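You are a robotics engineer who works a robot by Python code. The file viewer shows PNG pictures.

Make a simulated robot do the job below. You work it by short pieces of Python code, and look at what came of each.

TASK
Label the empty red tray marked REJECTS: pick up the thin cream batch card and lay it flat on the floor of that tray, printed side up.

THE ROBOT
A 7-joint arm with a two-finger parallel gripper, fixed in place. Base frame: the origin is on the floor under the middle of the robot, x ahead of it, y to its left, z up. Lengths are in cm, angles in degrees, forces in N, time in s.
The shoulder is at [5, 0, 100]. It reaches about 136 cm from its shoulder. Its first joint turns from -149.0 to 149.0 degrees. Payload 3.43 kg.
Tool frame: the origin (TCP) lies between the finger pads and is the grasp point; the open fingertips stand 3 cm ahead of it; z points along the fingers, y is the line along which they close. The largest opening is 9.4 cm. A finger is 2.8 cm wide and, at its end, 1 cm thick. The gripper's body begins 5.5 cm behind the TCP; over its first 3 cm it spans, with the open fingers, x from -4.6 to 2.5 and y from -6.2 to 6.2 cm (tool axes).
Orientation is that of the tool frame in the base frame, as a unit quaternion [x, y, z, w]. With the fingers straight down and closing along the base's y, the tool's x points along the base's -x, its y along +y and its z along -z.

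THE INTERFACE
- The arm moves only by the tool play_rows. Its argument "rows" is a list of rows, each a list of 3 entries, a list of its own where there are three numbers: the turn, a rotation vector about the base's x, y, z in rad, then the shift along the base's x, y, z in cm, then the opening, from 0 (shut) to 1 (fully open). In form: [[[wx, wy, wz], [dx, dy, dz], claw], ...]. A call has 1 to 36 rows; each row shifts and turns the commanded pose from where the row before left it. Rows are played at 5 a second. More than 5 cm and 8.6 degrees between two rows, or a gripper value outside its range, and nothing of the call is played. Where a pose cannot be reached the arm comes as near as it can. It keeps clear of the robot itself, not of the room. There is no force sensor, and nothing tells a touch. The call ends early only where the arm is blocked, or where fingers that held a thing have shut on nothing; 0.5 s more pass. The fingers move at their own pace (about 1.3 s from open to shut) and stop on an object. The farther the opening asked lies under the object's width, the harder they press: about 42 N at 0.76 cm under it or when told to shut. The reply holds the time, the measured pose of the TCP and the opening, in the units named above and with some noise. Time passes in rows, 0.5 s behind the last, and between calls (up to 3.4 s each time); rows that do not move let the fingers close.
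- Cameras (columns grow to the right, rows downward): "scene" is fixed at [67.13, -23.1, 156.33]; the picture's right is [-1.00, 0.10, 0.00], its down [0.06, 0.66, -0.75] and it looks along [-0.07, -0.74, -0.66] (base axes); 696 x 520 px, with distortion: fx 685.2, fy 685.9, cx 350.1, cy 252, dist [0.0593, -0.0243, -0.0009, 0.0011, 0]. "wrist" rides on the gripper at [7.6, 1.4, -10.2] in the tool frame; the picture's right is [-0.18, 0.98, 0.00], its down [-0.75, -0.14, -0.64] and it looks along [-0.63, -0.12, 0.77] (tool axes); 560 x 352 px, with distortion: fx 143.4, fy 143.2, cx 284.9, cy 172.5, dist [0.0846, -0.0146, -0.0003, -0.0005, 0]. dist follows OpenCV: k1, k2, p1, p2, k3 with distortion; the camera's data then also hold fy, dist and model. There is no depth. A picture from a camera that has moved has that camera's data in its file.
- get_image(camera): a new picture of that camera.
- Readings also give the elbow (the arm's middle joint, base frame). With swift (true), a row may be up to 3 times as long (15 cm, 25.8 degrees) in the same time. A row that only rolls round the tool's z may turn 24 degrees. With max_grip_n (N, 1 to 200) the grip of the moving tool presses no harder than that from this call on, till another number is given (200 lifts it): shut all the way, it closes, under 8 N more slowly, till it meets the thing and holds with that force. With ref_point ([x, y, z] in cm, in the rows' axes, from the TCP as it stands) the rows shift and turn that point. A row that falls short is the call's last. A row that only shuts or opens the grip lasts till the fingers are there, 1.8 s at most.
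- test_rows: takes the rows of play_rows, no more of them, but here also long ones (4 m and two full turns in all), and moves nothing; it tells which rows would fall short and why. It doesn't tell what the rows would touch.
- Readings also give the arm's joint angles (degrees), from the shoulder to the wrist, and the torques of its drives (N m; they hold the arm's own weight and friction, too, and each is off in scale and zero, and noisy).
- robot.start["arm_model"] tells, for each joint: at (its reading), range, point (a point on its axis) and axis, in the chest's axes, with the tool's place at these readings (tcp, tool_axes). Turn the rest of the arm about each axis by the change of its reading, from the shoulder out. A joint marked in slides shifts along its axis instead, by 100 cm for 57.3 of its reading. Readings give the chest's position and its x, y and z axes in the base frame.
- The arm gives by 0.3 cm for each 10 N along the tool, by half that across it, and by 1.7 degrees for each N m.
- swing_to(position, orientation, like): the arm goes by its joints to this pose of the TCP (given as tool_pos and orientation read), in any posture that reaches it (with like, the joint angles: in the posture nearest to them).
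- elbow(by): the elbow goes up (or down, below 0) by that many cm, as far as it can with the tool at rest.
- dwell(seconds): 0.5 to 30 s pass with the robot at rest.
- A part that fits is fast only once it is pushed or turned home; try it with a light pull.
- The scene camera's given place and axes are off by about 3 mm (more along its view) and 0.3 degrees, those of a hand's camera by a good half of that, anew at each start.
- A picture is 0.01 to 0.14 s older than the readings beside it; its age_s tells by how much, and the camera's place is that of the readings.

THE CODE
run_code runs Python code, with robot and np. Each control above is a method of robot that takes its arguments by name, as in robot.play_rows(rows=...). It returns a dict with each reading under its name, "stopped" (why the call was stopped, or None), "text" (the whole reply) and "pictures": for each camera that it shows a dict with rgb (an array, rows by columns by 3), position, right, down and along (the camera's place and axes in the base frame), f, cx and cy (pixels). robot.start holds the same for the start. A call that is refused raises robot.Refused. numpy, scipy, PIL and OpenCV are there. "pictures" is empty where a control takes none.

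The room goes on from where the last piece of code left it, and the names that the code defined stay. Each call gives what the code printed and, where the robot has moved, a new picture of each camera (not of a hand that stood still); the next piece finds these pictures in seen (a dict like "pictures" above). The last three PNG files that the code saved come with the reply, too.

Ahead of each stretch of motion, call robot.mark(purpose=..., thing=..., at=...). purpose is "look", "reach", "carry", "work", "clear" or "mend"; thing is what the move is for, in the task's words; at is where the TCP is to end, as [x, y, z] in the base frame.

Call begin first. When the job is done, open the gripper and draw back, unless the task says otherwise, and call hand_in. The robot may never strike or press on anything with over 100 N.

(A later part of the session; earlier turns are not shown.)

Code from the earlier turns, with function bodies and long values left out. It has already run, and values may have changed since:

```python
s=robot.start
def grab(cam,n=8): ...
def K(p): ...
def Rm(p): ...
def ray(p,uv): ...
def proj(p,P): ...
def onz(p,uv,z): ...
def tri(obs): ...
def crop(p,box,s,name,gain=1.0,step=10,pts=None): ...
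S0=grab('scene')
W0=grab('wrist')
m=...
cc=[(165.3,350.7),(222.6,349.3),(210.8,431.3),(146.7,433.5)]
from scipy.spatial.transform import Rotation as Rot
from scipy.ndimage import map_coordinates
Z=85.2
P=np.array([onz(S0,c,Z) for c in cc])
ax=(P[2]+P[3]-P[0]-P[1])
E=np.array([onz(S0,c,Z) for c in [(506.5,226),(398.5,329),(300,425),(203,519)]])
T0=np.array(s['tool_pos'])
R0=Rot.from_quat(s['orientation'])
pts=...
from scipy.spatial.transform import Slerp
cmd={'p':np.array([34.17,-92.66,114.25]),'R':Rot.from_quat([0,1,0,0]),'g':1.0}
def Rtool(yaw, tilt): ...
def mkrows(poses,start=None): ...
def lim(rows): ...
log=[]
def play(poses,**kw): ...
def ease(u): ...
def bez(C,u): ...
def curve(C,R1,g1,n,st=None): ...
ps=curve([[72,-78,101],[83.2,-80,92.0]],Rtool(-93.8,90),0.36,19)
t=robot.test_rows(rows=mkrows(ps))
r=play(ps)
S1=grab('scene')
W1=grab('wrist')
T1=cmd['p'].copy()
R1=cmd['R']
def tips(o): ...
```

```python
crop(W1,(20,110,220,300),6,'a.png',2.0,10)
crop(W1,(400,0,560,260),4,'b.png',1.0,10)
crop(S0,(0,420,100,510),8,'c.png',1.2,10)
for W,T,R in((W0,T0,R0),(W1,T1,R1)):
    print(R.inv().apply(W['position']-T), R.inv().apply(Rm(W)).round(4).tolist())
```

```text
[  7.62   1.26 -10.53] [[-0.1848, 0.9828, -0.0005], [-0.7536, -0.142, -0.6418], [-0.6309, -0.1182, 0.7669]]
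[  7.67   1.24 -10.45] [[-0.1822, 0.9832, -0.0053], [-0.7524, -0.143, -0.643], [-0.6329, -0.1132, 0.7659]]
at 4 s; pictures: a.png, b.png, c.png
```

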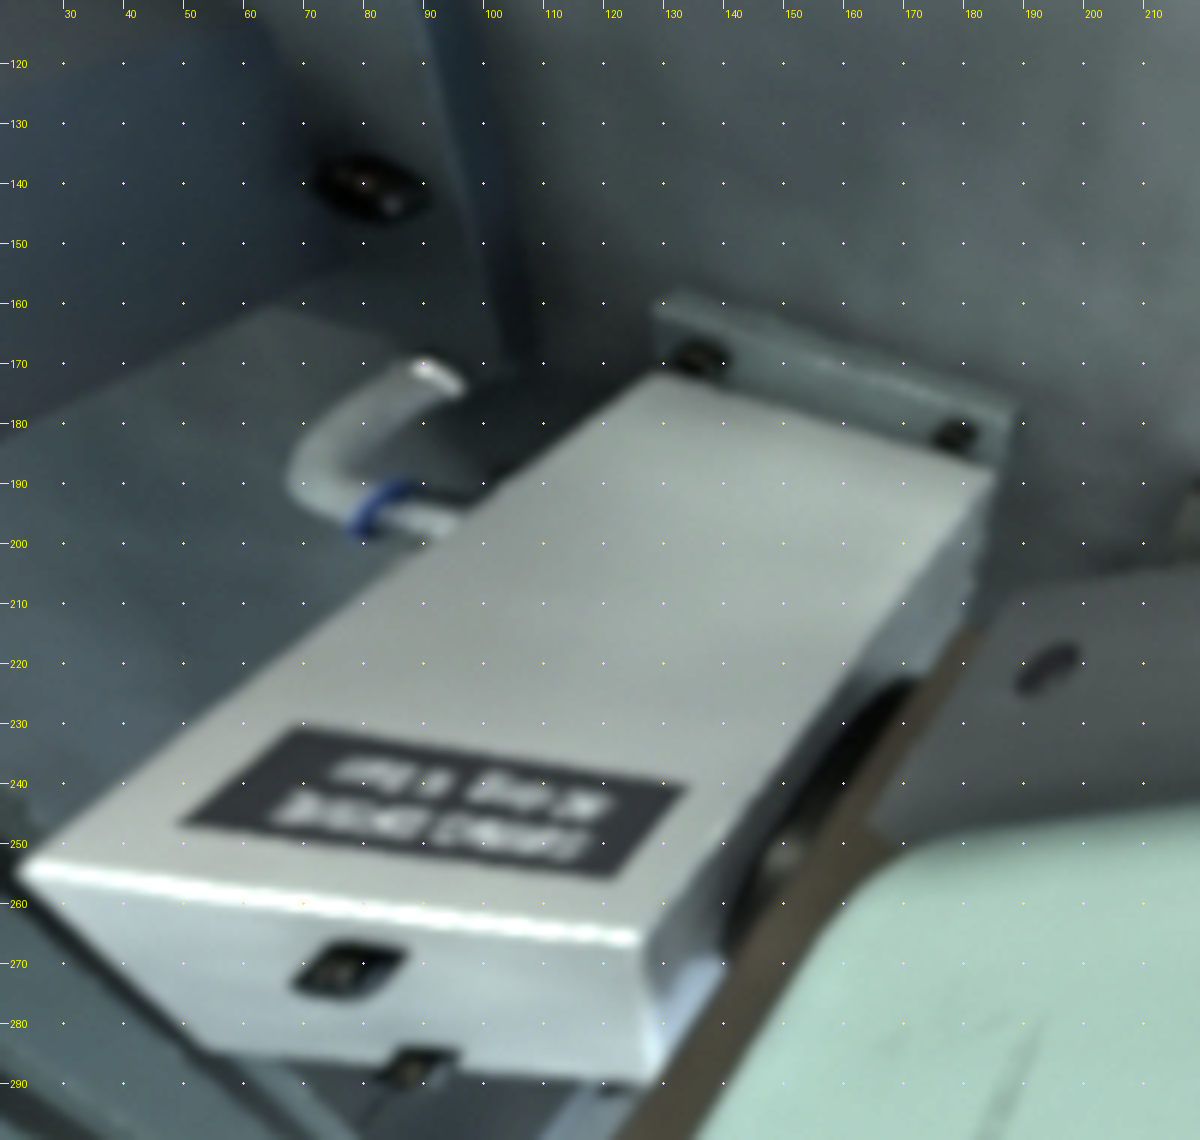

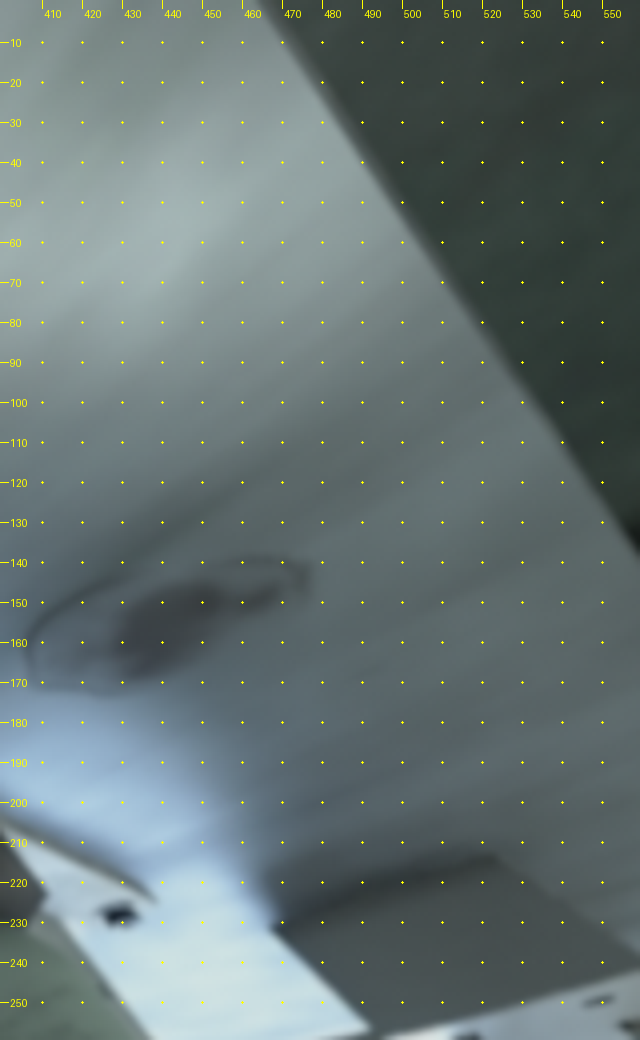

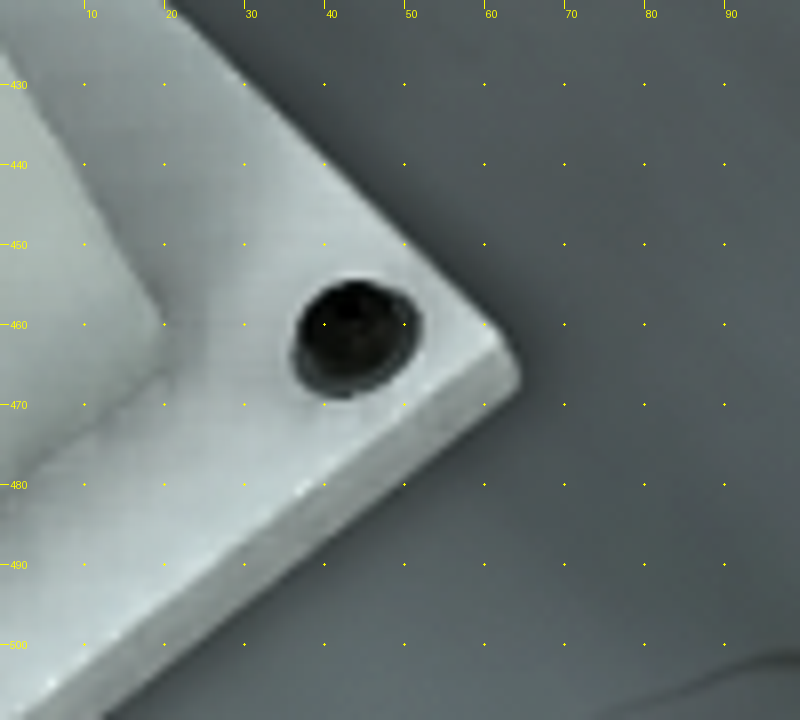

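```python
from scipy.optimize import least_squares
Mw=Rot.from_matrix(np.array([[-0.1835,0.983,-0.003],[-0.753,-0.1425,-0.6424],[-0.6319,-0.1157,0.7664]]).T)
def mkcam(base,pos,Rc):
    c=dict(base); M=Rc.as_matrix(); c.update(position=np.array(pos),right=M[:,0],down=M[:,1],along=M[:,2]); return c
Rs=Rot.from_matrix(Rm(S0).T)
def scam(x,b=S0): return mkcam(b,S0['position']+x[:3],Rot.from_rotvec(np.radians(x[3:6]))*Rs)
def wcam(x,T,R,b=W0): return mkcam(b,T+R.apply(np.array([7.6,1.4,-10.2])+x[6:9]),R*Rot.from_rotvec(np.radians(x[9:12]))*Mw)
poses=[(np.array([34.14,-92.66,114.25]),Rot.from_quat([0,1,0,0])),(T1+[0.02,-0.07,0.06],R1)]
obs={k:[('s',a),(0,b)] for k,(a,b) in m.items()}
obs.update({'c1':[('s',cc[1]),(1,(231.3,107.7))],'c2':[('s',cc[2]),(1,(350.5,81.3))],'c3':[('s',cc[3]),(1,(344.1,147.6))],
 'r1':[('s',(189.6,372.7)),(1,(273,133.8))],'r2':[('s',(183.7,405.4)),(1,(314,126))],
 'b1':[('s',(198.7,266)),(1,(136.3,169.2))],'b2':[('s',(172.7,284)),(1,(178.5,182))],'b3':[('s',(231.5,256.2)),(1,(81,141))],
 'b4':[('s',(160.7,211.3)),(1,(77.5,271.3))],'d1':[('s',(186.7,206.5)),(1,(23,254.5))],'d2':[('s',(149.3,228.5)),(1,(126,266))],'wb':[('s',(44,461.3)),(1,(429.3,228))]})
flat=['hole','c1','c2','c3','r1','r2']
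# fingertip edge midpoints
gob=[('s',0,[0,5.7,3],(588.2,160.7)),('s',0,[0,-4.7,3],(559.3,114)),('s',1,[0,2.71,3],(178.8,380)),('s',1,[1.4,-1.71,3],(196.2,351.2)),
 ('w',1,[1.4,-1.71,3],(265.8,139.7)),('w',1,[1.4,1.71,3],(301,133)),('w',0,[1.4,-4.7,3],(237.7,143.7)),('w',0,[1.4,4.7,3],(333.3,126.5)),('w',0,[-1.4,-4.7,3],(247.3,164.5))]
def BA():
    names=list(obs); n=len(poses)
    def unpack(x):
        ps=[(T+x[13+6*i:16+6*i],Rot.from_rotvec(np.radians(x[16+6*i:19+6*i]))*R) for i,(T,R) in enumerate(poses)]
        cams={'s':scam(x)}; cams.update({i:wcam(x,*p) for i,p in enumerate(ps)})
        return ps,cams,dict(zip(names,x[13+6*n:].reshape(-1,3)))
    x0=np.zeros(13+6*n+3*len(names)); x0[12]=85
    _,cams,_=unpack(x0); x0[13+6*n:]=np.concatenate([tri([(cams[c],uv) for c,uv in obs[k]])[0] for k in names])
    def f(x):
        ps,cams,X=unpack(x); r=[x[:3]/0.4,x[3:6]/0.3,x[6:9]/0.2,x[9:12]/0.2]
        for i in range(n): r+=[x[13+6*i:16+6*i]/0.06,x[16+6*i:19+6*i]/0.15]
        for k in names:
            for c,uv in obs[k]: r.append((proj(cams[c],X[k])[0]-uv)/(0.4 if k in flat else 0.8))
        r.append([(X[k][2]-x[12])/0.04 for k in flat])
        for c,i,pt,uv in gob: r.append((proj(cams['s' if c=='s' else i],ps[i][0]+ps[i][1].apply(pt))[0]-uv)/0.7)
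        return np.concatenate(r)
    o=least_squares(f,x0); sd=np.sqrt(np.diag(np.linalg.inv(o.jac.T@o.jac)))
    print(o.x[:13],sd[:13],2*o.cost,len(o.fun)-len(o.x)); return (o.x,)+unpack(o.x)
xc,ps_,cams,X=BA()
for k in X: print(k,X[k])
Z=xc[12]; SC=cams['s']
P=np.array([onz(SC,c,Z) for c in cc]); print(P,P.mean(0),np.linalg.norm(P-np.roll(P,-1,0),axis=1))
ax=(P[2]+P[3]-P[0]-P[1]); print('long axis',np.degrees(np.arctan2(ax[1],ax[0])))
E=np.array([onz(SC,c,Z) for c in [(506.5,226),(398.5,329),(300,425),(203,519)]]); print(E,E[:,0]-E[:,1], np.degrees(np.arctan2(*(E[-1]-E[0])[1::-1])))
E2=np.array([onz(cams[1],c,Z) for c in [(464,0),(510,69),(559,139)]]);print(E2,E2[:,0]-E2[:,1])
```

```text
[ 0.28 -0.45  0.11  0.14 -0.12  0.27  0.02 -0.06  0.08  0.24 -0.05  0.04
 84.86] [0.27 0.19 0.22 0.16 0.13 0.14 0.06 0.05 0.08 0.17 0.16 0.15 0.11] 44.99290612725382 45
hole [  38.08 -107.51   84.85]
corner [  34.02 -107.58   84.53]
trayFR [  38.17 -117.97   89.  ]
trayNR [ 49.65 -91.04  88.6 ]
trayNL [ 62.22 -96.49  88.63]
trayFL [  50.67 -123.59   88.69]
estop [  37.53 -102.06   73.5 ]
btn1 [ 55.96 -87.42  73.14]
btn2 [ 62.38 -81.    73.22]
yel [  42.14 -101.88   70.09]
c1 [ 79.11 -85.34  84.86]
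c2 [ 79.89 -72.56  84.85]
c3 [ 87.53 -73.01  84.86]
r1 [ 83.18 -81.75  84.86]
r2 [ 83.46 -76.59  84.87]
b1 [  83.19 -100.71   86.29]
b2 [ 86.73 -97.54  86.02]
b3 [  78.35 -101.84   86.85]
b4 [  86.88 -100.84   96.85]
d1 [  83.45 -102.01   96.57]
d2 [ 88.19 -97.6   96.39]
wb [ 95.74 -65.79  92.35]
[[ 86.75 -85.82  84.86]
 [ 79.11 -85.32  84.86]
 [ 79.91 -72.55  84.86]
 [ 87.54 -73.01  84.86]] [ 83.32 -79.18  84.86] [ 7.66 12.79  7.65 12.84]
long axis 86.4348483199628
[[  34.18 -107.23   84.86]
 [  54.92  -86.69   84.86]
 [  69.15  -72.39   84.86]
 [  80.06  -61.55   84.86]] [141.41 141.6  141.54 141.61] 44.87170874678146
[[ 76.93 -64.92  84.86]
 [ 82.92 -58.95  84.86]
 [ 92.8  -48.97  84.86]] [141.86 141.87 141.77]
at 4 s; pictures: none, as the robot has not moved
```

```python
del obs['wb']
xc,ps_,cams,X=BA(); Z=xc[12]; SC=cams['s']
robot.mark(purpose='reach',thing='batch card',at=[83.22,-80.3,87.75])
r=play(curve([[83.22,-80.3,88.3],[83.22,-80.3,87.75]],Rtool(-93.6,90),0.36,6))
S2=grab('scene');W2=grab('wrist');T2=cmd['p'].copy();R2=cmd['R']
c2=wcam(xc,T2,R2,W2)
crop(S2,(120,310,260,450),7,'a.png',1.2,10,proj(SC,T2+R2.apply(tips(r['opening']))))
crop(W2,(190,60,390,210),7,'b.png',1.0,10,np.vstack([proj(c2,T2+R2.apply(tips(r['opening']))),proj(c2,P)]))
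print(W2['position']-T2)
```

```text
[ 0.27 -0.32 -0.07  0.   -0.09  0.3   0.04 -0.09  0.03  0.1  -0.07  0.09
 84.9 ] [0.27 0.19 0.22 0.16 0.13 0.14 0.06 0.05 0.08 0.17 0.16 0.15 0.11] 15.875372445290377 44
t: 5.5
tool_pos: [83.23, -80.37, 87.84]
orientation: [0.033, 0.999, 0.001, 0.001]
opening: 3.41
joint angles: [45.8, 94.1, 16.5, 19.3, 0.2, -94.1, -42.0]
joint torques: [2.96, 29.38, 4.07, -1.81, 0.03, -0.16, 0.17]
elbow: [76.17, -73.17, 107.27]
joints allow a turn about the tool's z of: [210.0, -130.0]
chest position: [0.01, 0.03, 100.13]
chest axes: [[1.0, 0.0, 0.0002], [0.0, 1.0, -0.0002], [-0.0002, 0.0002, 1.0]]
stopped None cmd [ 83.22 -80.3   87.75] err [ 0.01 -0.07  0.09] [ 0.11 -0.12 -0.18]
[-7.61  1.87 10.6 ]
at 6 s; pictures: scene, wrist, a.png, b.png
```

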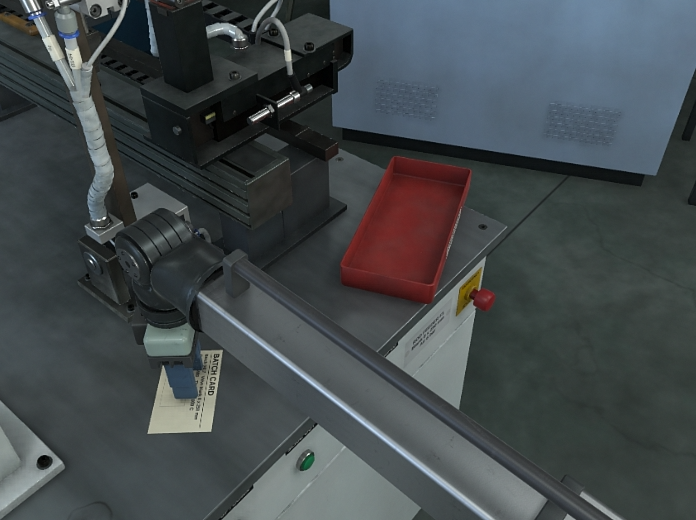

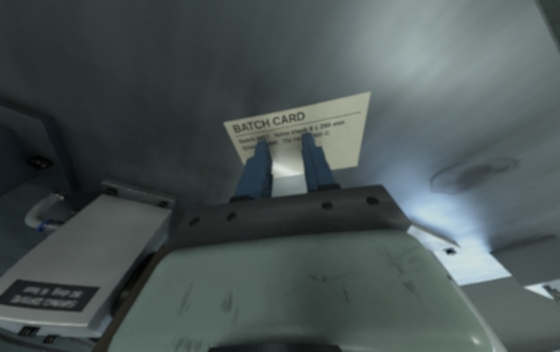

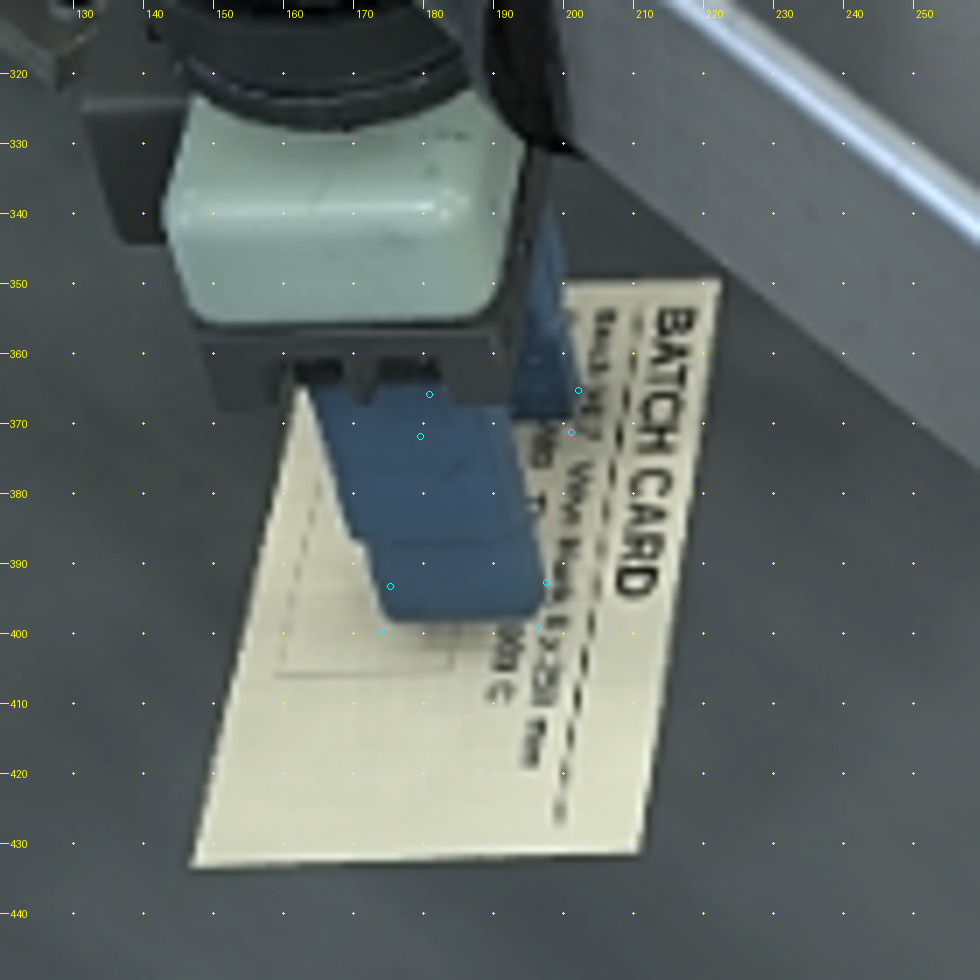

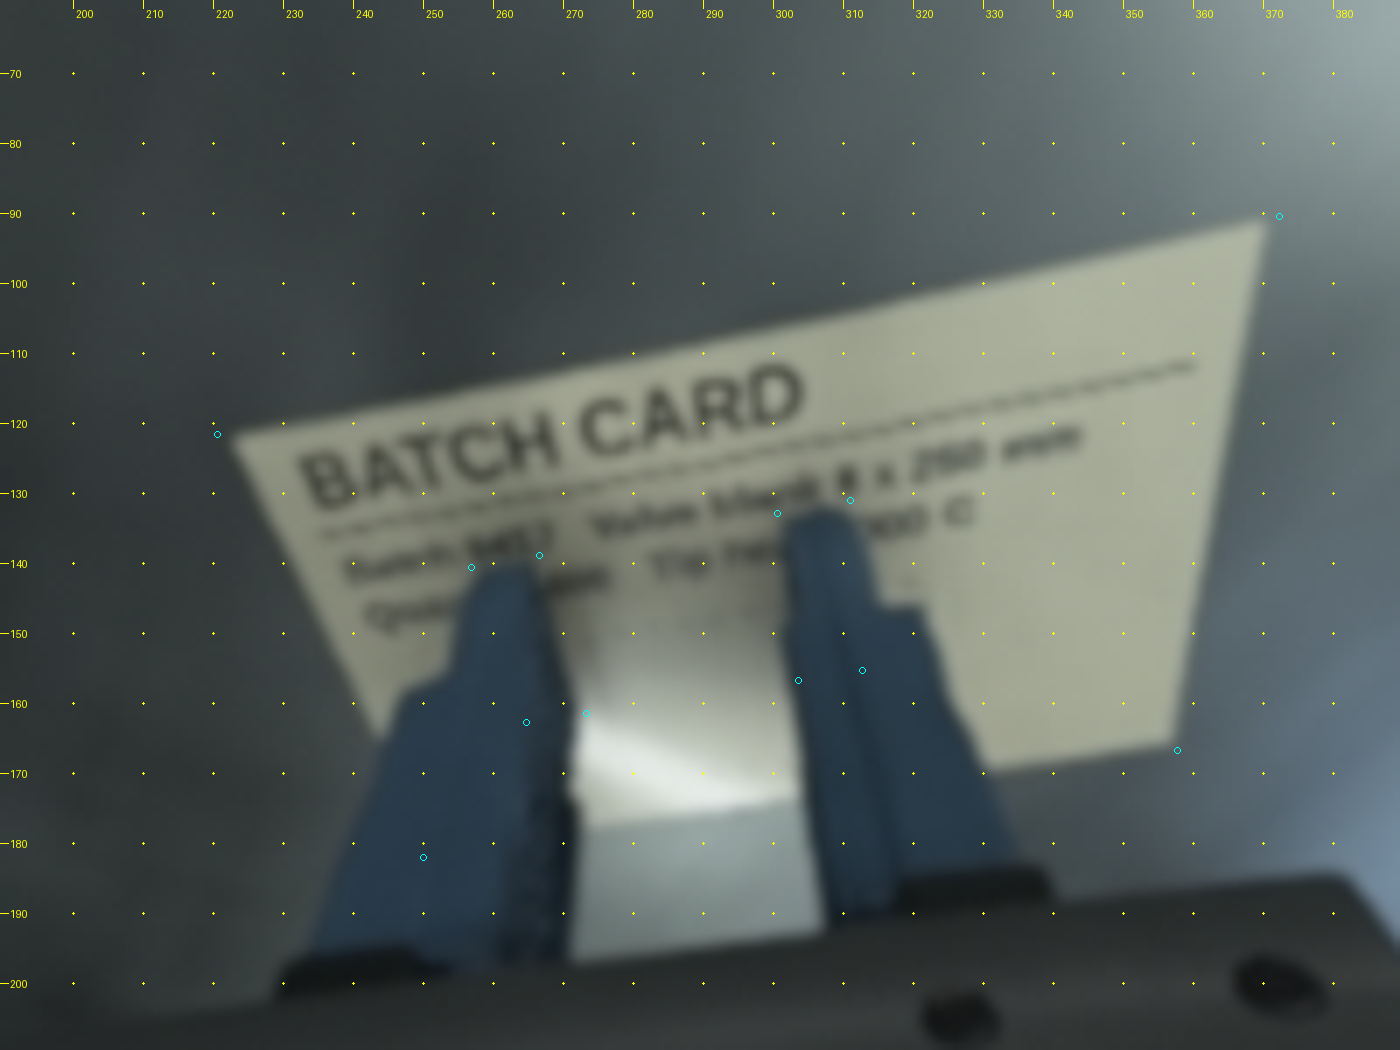

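```python
robot.mark(purpose='work',thing='batch card',at=[74.67,-71.77,87.75])
ps=curve([[74.67,-71.77,87.75]],Rtool(-45.1,90),0.36,15); print(lim(mkrows(ps)))
r=play(ps)
S3=grab('scene');W3=grab('wrist');T3=cmd['p']+[0,0,0.27];R3=cmd['R']
c3=wcam(xc,T3,R3,W3)
crop(S3,(180,350,340,490),7,'a.png',1.2,10,proj(SC,T3+R3.apply(tips(r['opening']))))
crop(W3,(190,60,390,210),7,'b.png',1.0,10)
```

```text
(np.float64(4.842814814814812), np.float64(1.205949966985761))
t: 8.8
tool_pos: [74.65, -71.7, 88.12]
orientation: [-0.384, 0.923, 0.0, 0.001]
opening: 3.37
joint angles: [45.9, 94.6, 13.1, 15.7, 0.2, -94.5, -90.9]
joint torques: [2.55, 24.01, 1.49, -5.54, 0.19, -0.62, -0.15]
elbow: [67.69, -64.66, 107.29]
joints allow a turn about the tool's z of: [260.0, -80.0]
chest position: [0.01, 0.02, 100.13]
chest axes: [[1.0, 0.0, 0.0002], [0.0, 1.0, -0.0001], [-0.0002, 0.0001, 1.0]]
stopped None cmd [ 74.67 -71.77  87.75] err [-0.02  0.07  0.37] [ 0.04 -0.11  0.28]
at 9 s; pictures: scene, wrist, a.png, b.png
```

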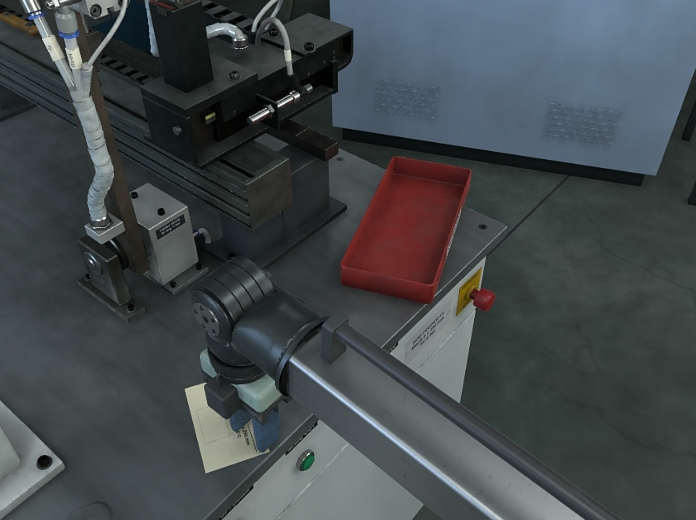

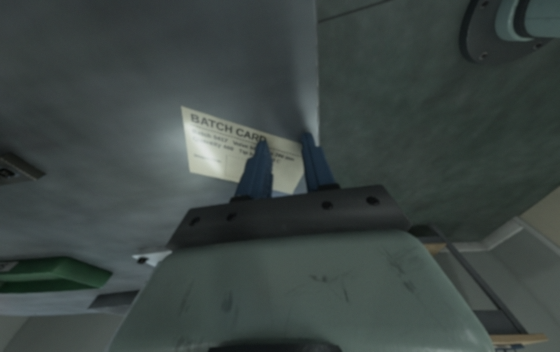

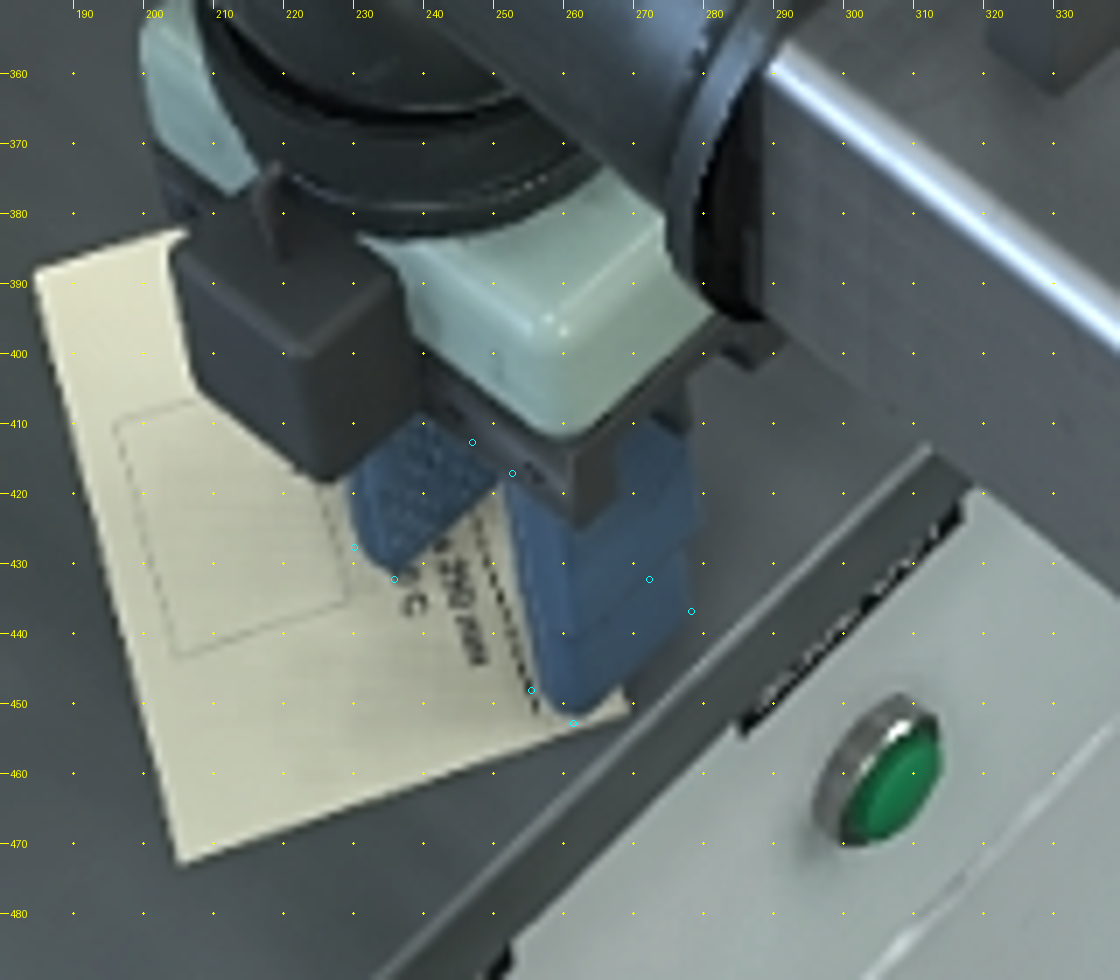

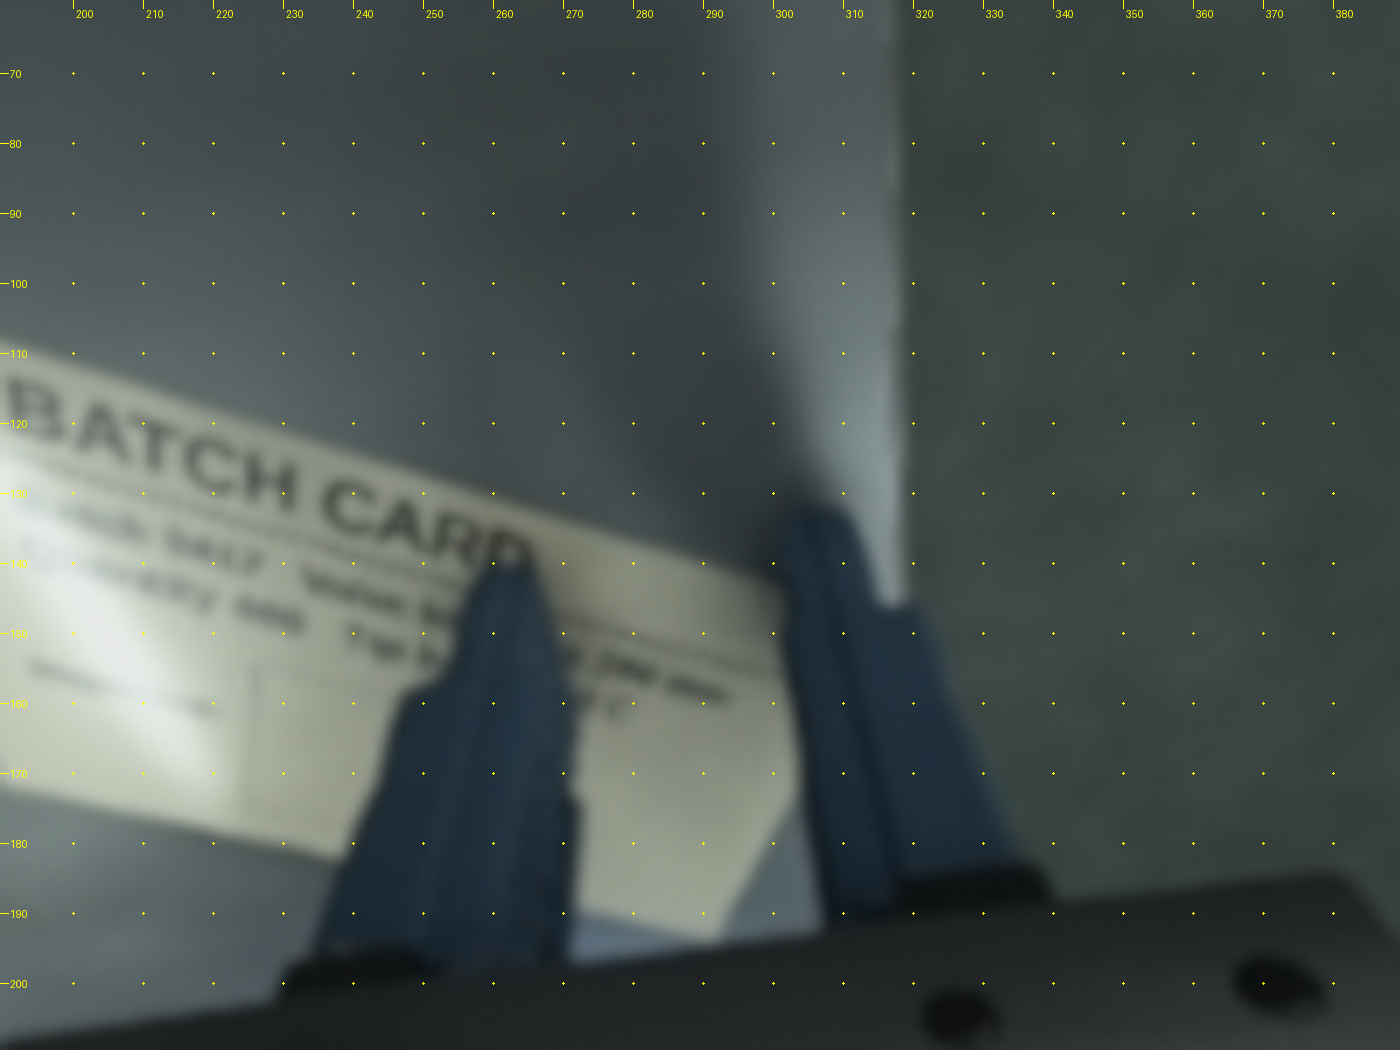

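```python
Z=85.0
def ne(p): p=np.atleast_2d(p); return np.c_[(p[:,0]-p[:,1]-141.65)/2**.5,(p[:,0]+p[:,1])/2**.5]
def xy(n,e,z): return np.array([(n*2**.5+141.65+e*2**.5)/2,(e*2**.5-n*2**.5-141.65)/2,z])
Q=np.array([onz(SC,c,Z) for c in [(184.3,388.2),(269.3,451.3),(205,473)]]); Q=np.array([Q[0],Q[0]+Q[1]-Q[2],Q[1],Q[2]])
def info(Q):
    ax=(Q[2]+Q[3]-Q[0]-Q[1]); print(Q,'\nne',ne(Q),'\ncentre',Q.mean(0),ne(Q.mean(0)),'axis',np.degrees(np.arctan2(ax[1],ax[0])),np.linalg.norm(Q-np.roll(Q,-1,0),axis=1))
info(Q); info(np.array([onz(SC,c,Z) for c in cc]))
print([onz(c3,c,Z) for c in [(292,194),(181,106)]])
crop(S3,(195,435,280,485),14,'a.png',1.2,10)
crop(W3,(165,90,325,205),8,'b.png',1.0,10)
```

```text
[[ 83.6  -79.18  85.  ]
 [ 76.29 -81.27  85.  ]
 [ 72.85 -69.02  85.  ]
 [ 80.17 -66.93  85.  ]] 
ne [[14.95  3.13]
 [11.25 -3.52]
 [ 0.16  2.71]
 [ 3.85  9.36]] 
centre [ 78.23 -74.1   85.  ] [[7.55 2.92]] axis 105.67494787547392 [ 7.61 12.72  7.61 12.72]
[[ 86.69 -85.68  85.  ]
 [ 79.07 -85.19  85.  ]
 [ 79.86 -72.43  85.  ]
 [ 87.46 -72.88  85.  ]] 
ne [[21.72  0.71]
 [15.98 -4.33]
 [ 7.52  5.25]
 [13.22 10.31]] 
centre [ 83.27 -79.05  85.  ] [[14.61  2.99]] axis 86.49704778719033 [ 7.64 12.78  7.62 12.82]
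[array([ 80.14, -67.  ,  85.  ]), array([ 76.36, -81.21,  85.  ])]
at 9 s; pictures: a.png, b.png
```

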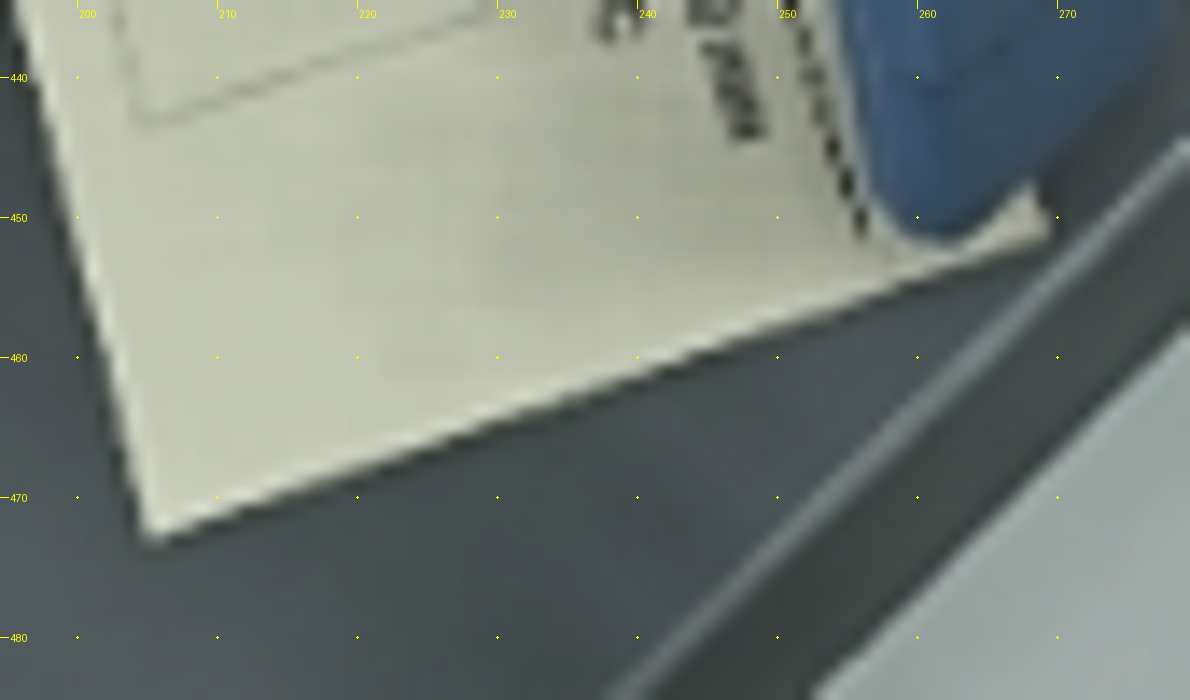

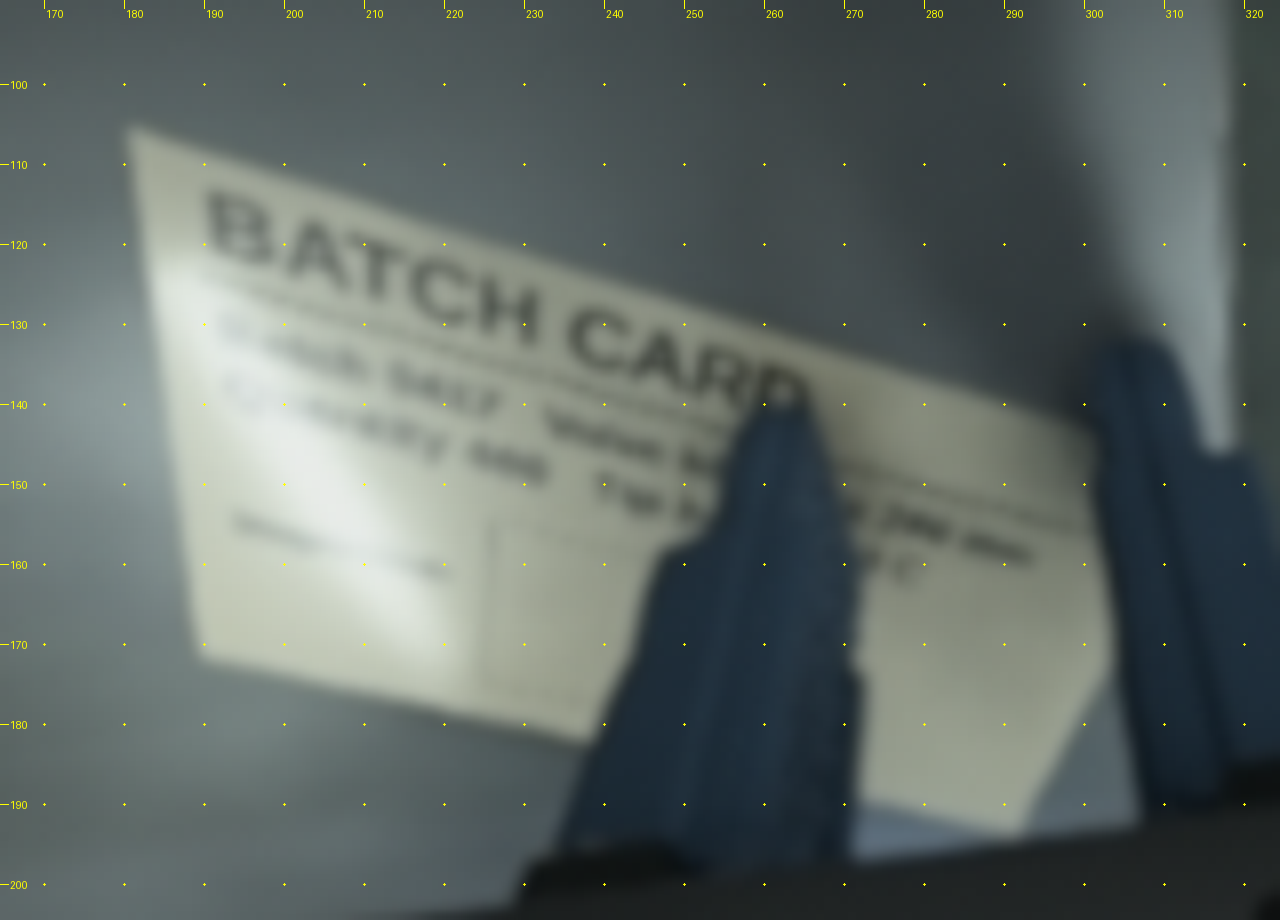

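```python
def prof(c,img,es,ns):
    g=img.astype(float).mean(2); out=[]
    for n in ns:
        uv=proj(c,np.array([xy(n,e,85) for e in es])); out.append(map_coordinates(g,[uv[:,1],uv[:,0]],order=1).mean())
    return np.array(out)
ns=np.arange(-1.0,1.6,0.1)
c2=wcam(xc,T2+[0,0,.27],R2,W2)
print(np.c_[ns,prof(SC,S0['rgb'],np.linspace(-5,8,60),ns),prof(cams[1],W1['rgb'],np.linspace(10,20,60),ns),prof(c2,W2['rgb'],np.linspace(12,16,60),ns),prof(c3,W3['rgb'],np.linspace(-8,-1,60),ns)].round(1))
crop(W3,(280,0,350,200),6,'a.png',1.8,10)
crop(S0,(470,205,520,255),18,'b.png',1.6,10)
crop(W3,(225,120,345,205),11,'c.png',2.5,10)
```

```text
[[ -1.   59.1  55.6   0.   52. ]
 [ -0.9  58.8  56.6   0.   51.8]
 [ -0.8  58.3  57.7   0.   51.5]
 [ -0.7  57.9  58.8   0.   51.2]
 [ -0.6  57.2  58.9   0.   52. ]
 [ -0.5  56.   58.8   0.   51.9]
 [ -0.4  60.6  58.8   0.   51.7]
 [ -0.3  80.8  59.    0.   51.6]
 [ -0.2 103.5  58.9   4.8  53. ]
 [ -0.1 100.3  59.3   9.7  60.9]
 [ -0.   81.2  70.4  15.2  73.7]
 [  0.1  75.6  94.1  28.4  79. ]
 [  0.2  76.2 129.7  45.   79.8]
 [  0.3  76.3 135.9  70.4  79.8]
 [  0.4  76.1 136.2  82.9  79.7]
 [  0.5  75.9 136.5  96.6  79.4]
 [  0.6  75.9 136.9 110.1  80.4]
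 [  0.7  75.9 137.1 118.2  79.9]
 [  0.8  75.9 137.3 118.8  79.3]
 [  0.9  75.8 137.5 119.5  78.5]
 [  1.   75.8 137.7 120.   77.4]
 [  1.1  75.7 137.9 120.7  75.9]
 [  1.2  75.7 138.  121.2  75.3]
 [  1.3  75.8 138.1 121.6  73. ]
 [  1.4  75.8 138.1 122.1  70.3]
 [  1.5  75.8 138.3 122.6  67.4]]
at 9 s; pictures: a.png, b.png, c.png
```

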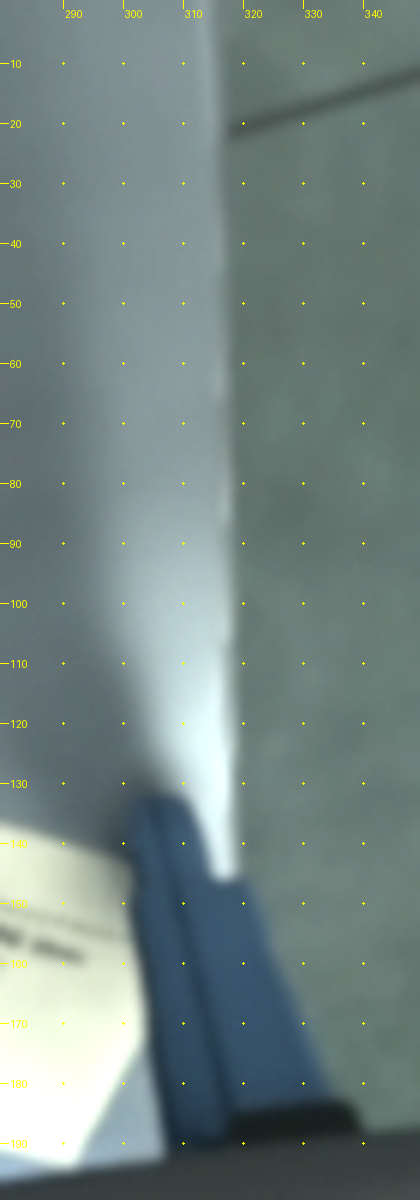

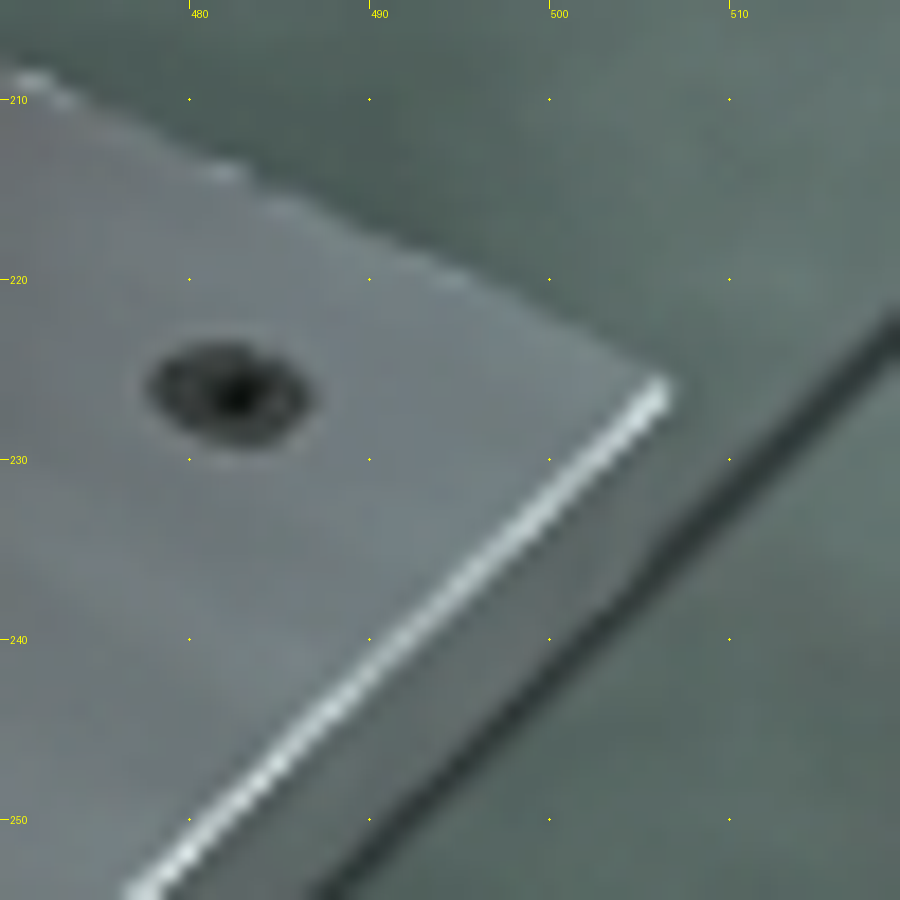

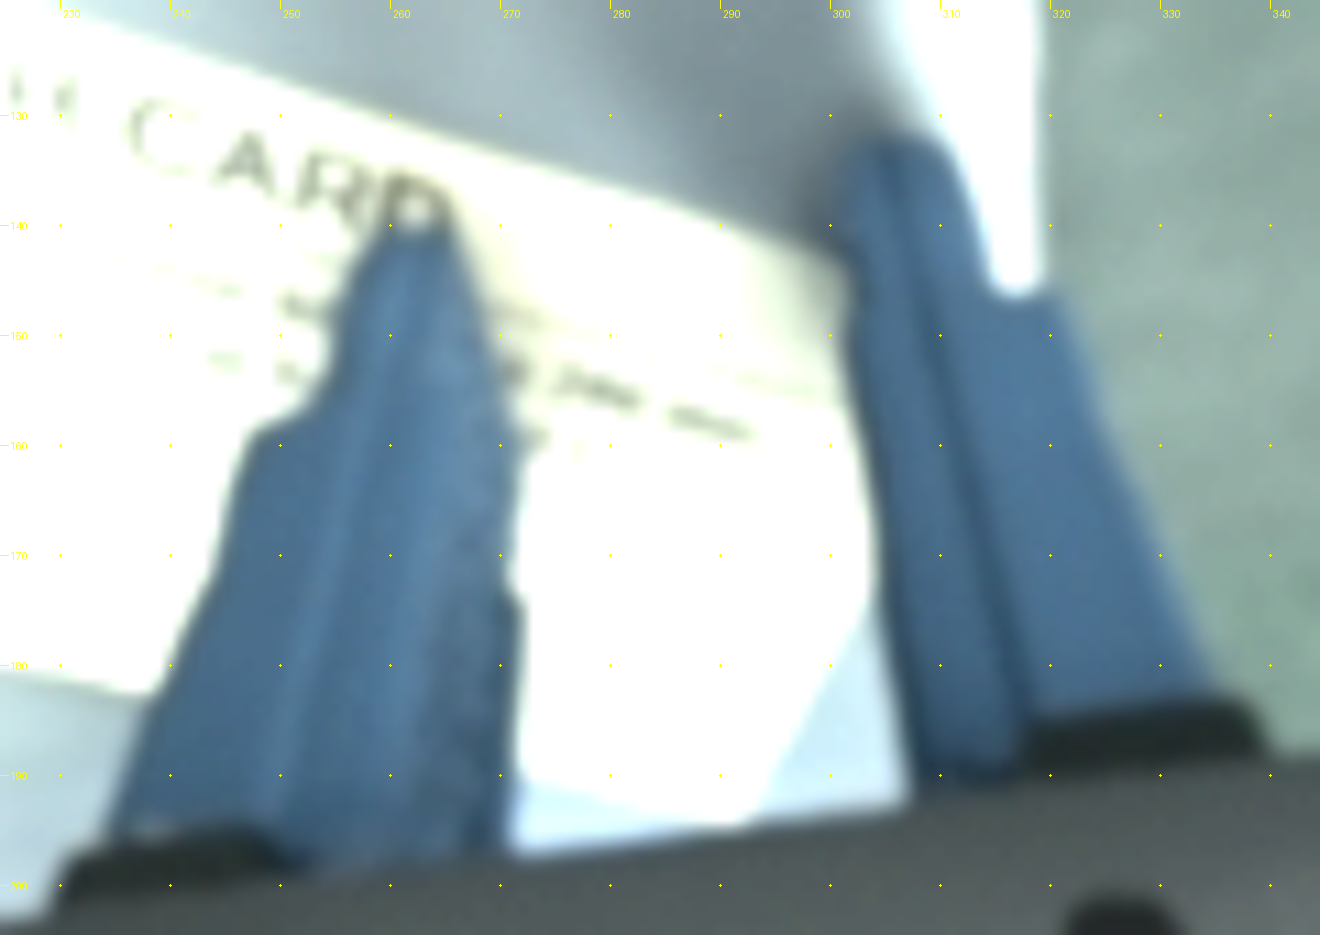

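```python
d=ray(SC,(270,467.5)); n0=ne(SC['position'])[0,0]; dn=(d[0]-d[1])/2**.5; print('plate underside',(SC['position']+d*(-0.15-n0)/dn)[2])
tab=[(3.39,2.05,88.55,90,.36),(3.35,2.05,89.6,89,1),(3.15,2.1,90.2,86,1),(2.85,2.2,90.6,82,1),(2.5,2.35,90.7,77,1),(2.1,2.5,90.5,72,1),(1.8,2.65,90.0,67,1),(1.65,2.8,89.1,63,1),(1.75,2.9,87.8,61,1),(2.1,2.92,86.5,60,1),(2.4,2.92,85.6,60,1),(2.43,2.92,85.1,60,1),(2.43,2.92,84.9,60,1)]
ps=[(xy(n,e,z),Rtool(-45.1,t),g) for n,e,z,t,g in tab]
print(lim(mkrows(ps)),robot.test_rows(rows=mkrows(ps))['text'])
robot.mark(purpose='mend',thing='batch card',at=ps[-1][0].tolist())
r=play(ps)
def look(dz=0,sbox=(180,350,340,500),wbox=(165,70,365,210)):
    global Sx,Wx,cw
    Sx=grab('scene');Wx=grab('wrist');T=cmd['p']+[0,0,dz];R=cmd['R']; cw=wcam(xc,T,R,Wx)
    tp=T+R.apply(tips(log[-1][1]['opening']))
    crop(Sx,sbox,7,'a.png',1.2,10,proj(SC,tp)); crop(Wx,wbox,7,'b.png',1.1,10,proj(cw,tp))
look()
```

```text
plate underside 82.43472526114786
(np.float64(5.000000000000005), np.float64(1.346439749858863)) every row is in reach
t: 11.6
tool_pos: [74.64, -70.41, 85.31]
orientation: [-0.369, 0.891, -0.242, 0.101]
opening: 9.39
joint angles: [45.4, 91.6, 9.9, 12.4, 0.3, -61.0, -90.4]
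joint torques: [2.8, 22.5, 3.21, -1.41, 0.33, -0.67, -0.06]
elbow: [60.54, -56.22, 102.12]
joints allow a turn about the tool's z of: [260.0, -80.0]
chest position: [-0.0, 0.03, 100.13]
chest axes: [[1.0, 0.0, 0.0002], [0.0, 1.0, -0.0002], [-0.0002, 0.0002, 1.0]]
stopped None cmd [ 74.61 -70.48  84.9 ] err [0.03 0.07 0.41] [-0.24 -0.36  0.11]
at 12 s; pictures: scene, wrist, a.png, b.png
```

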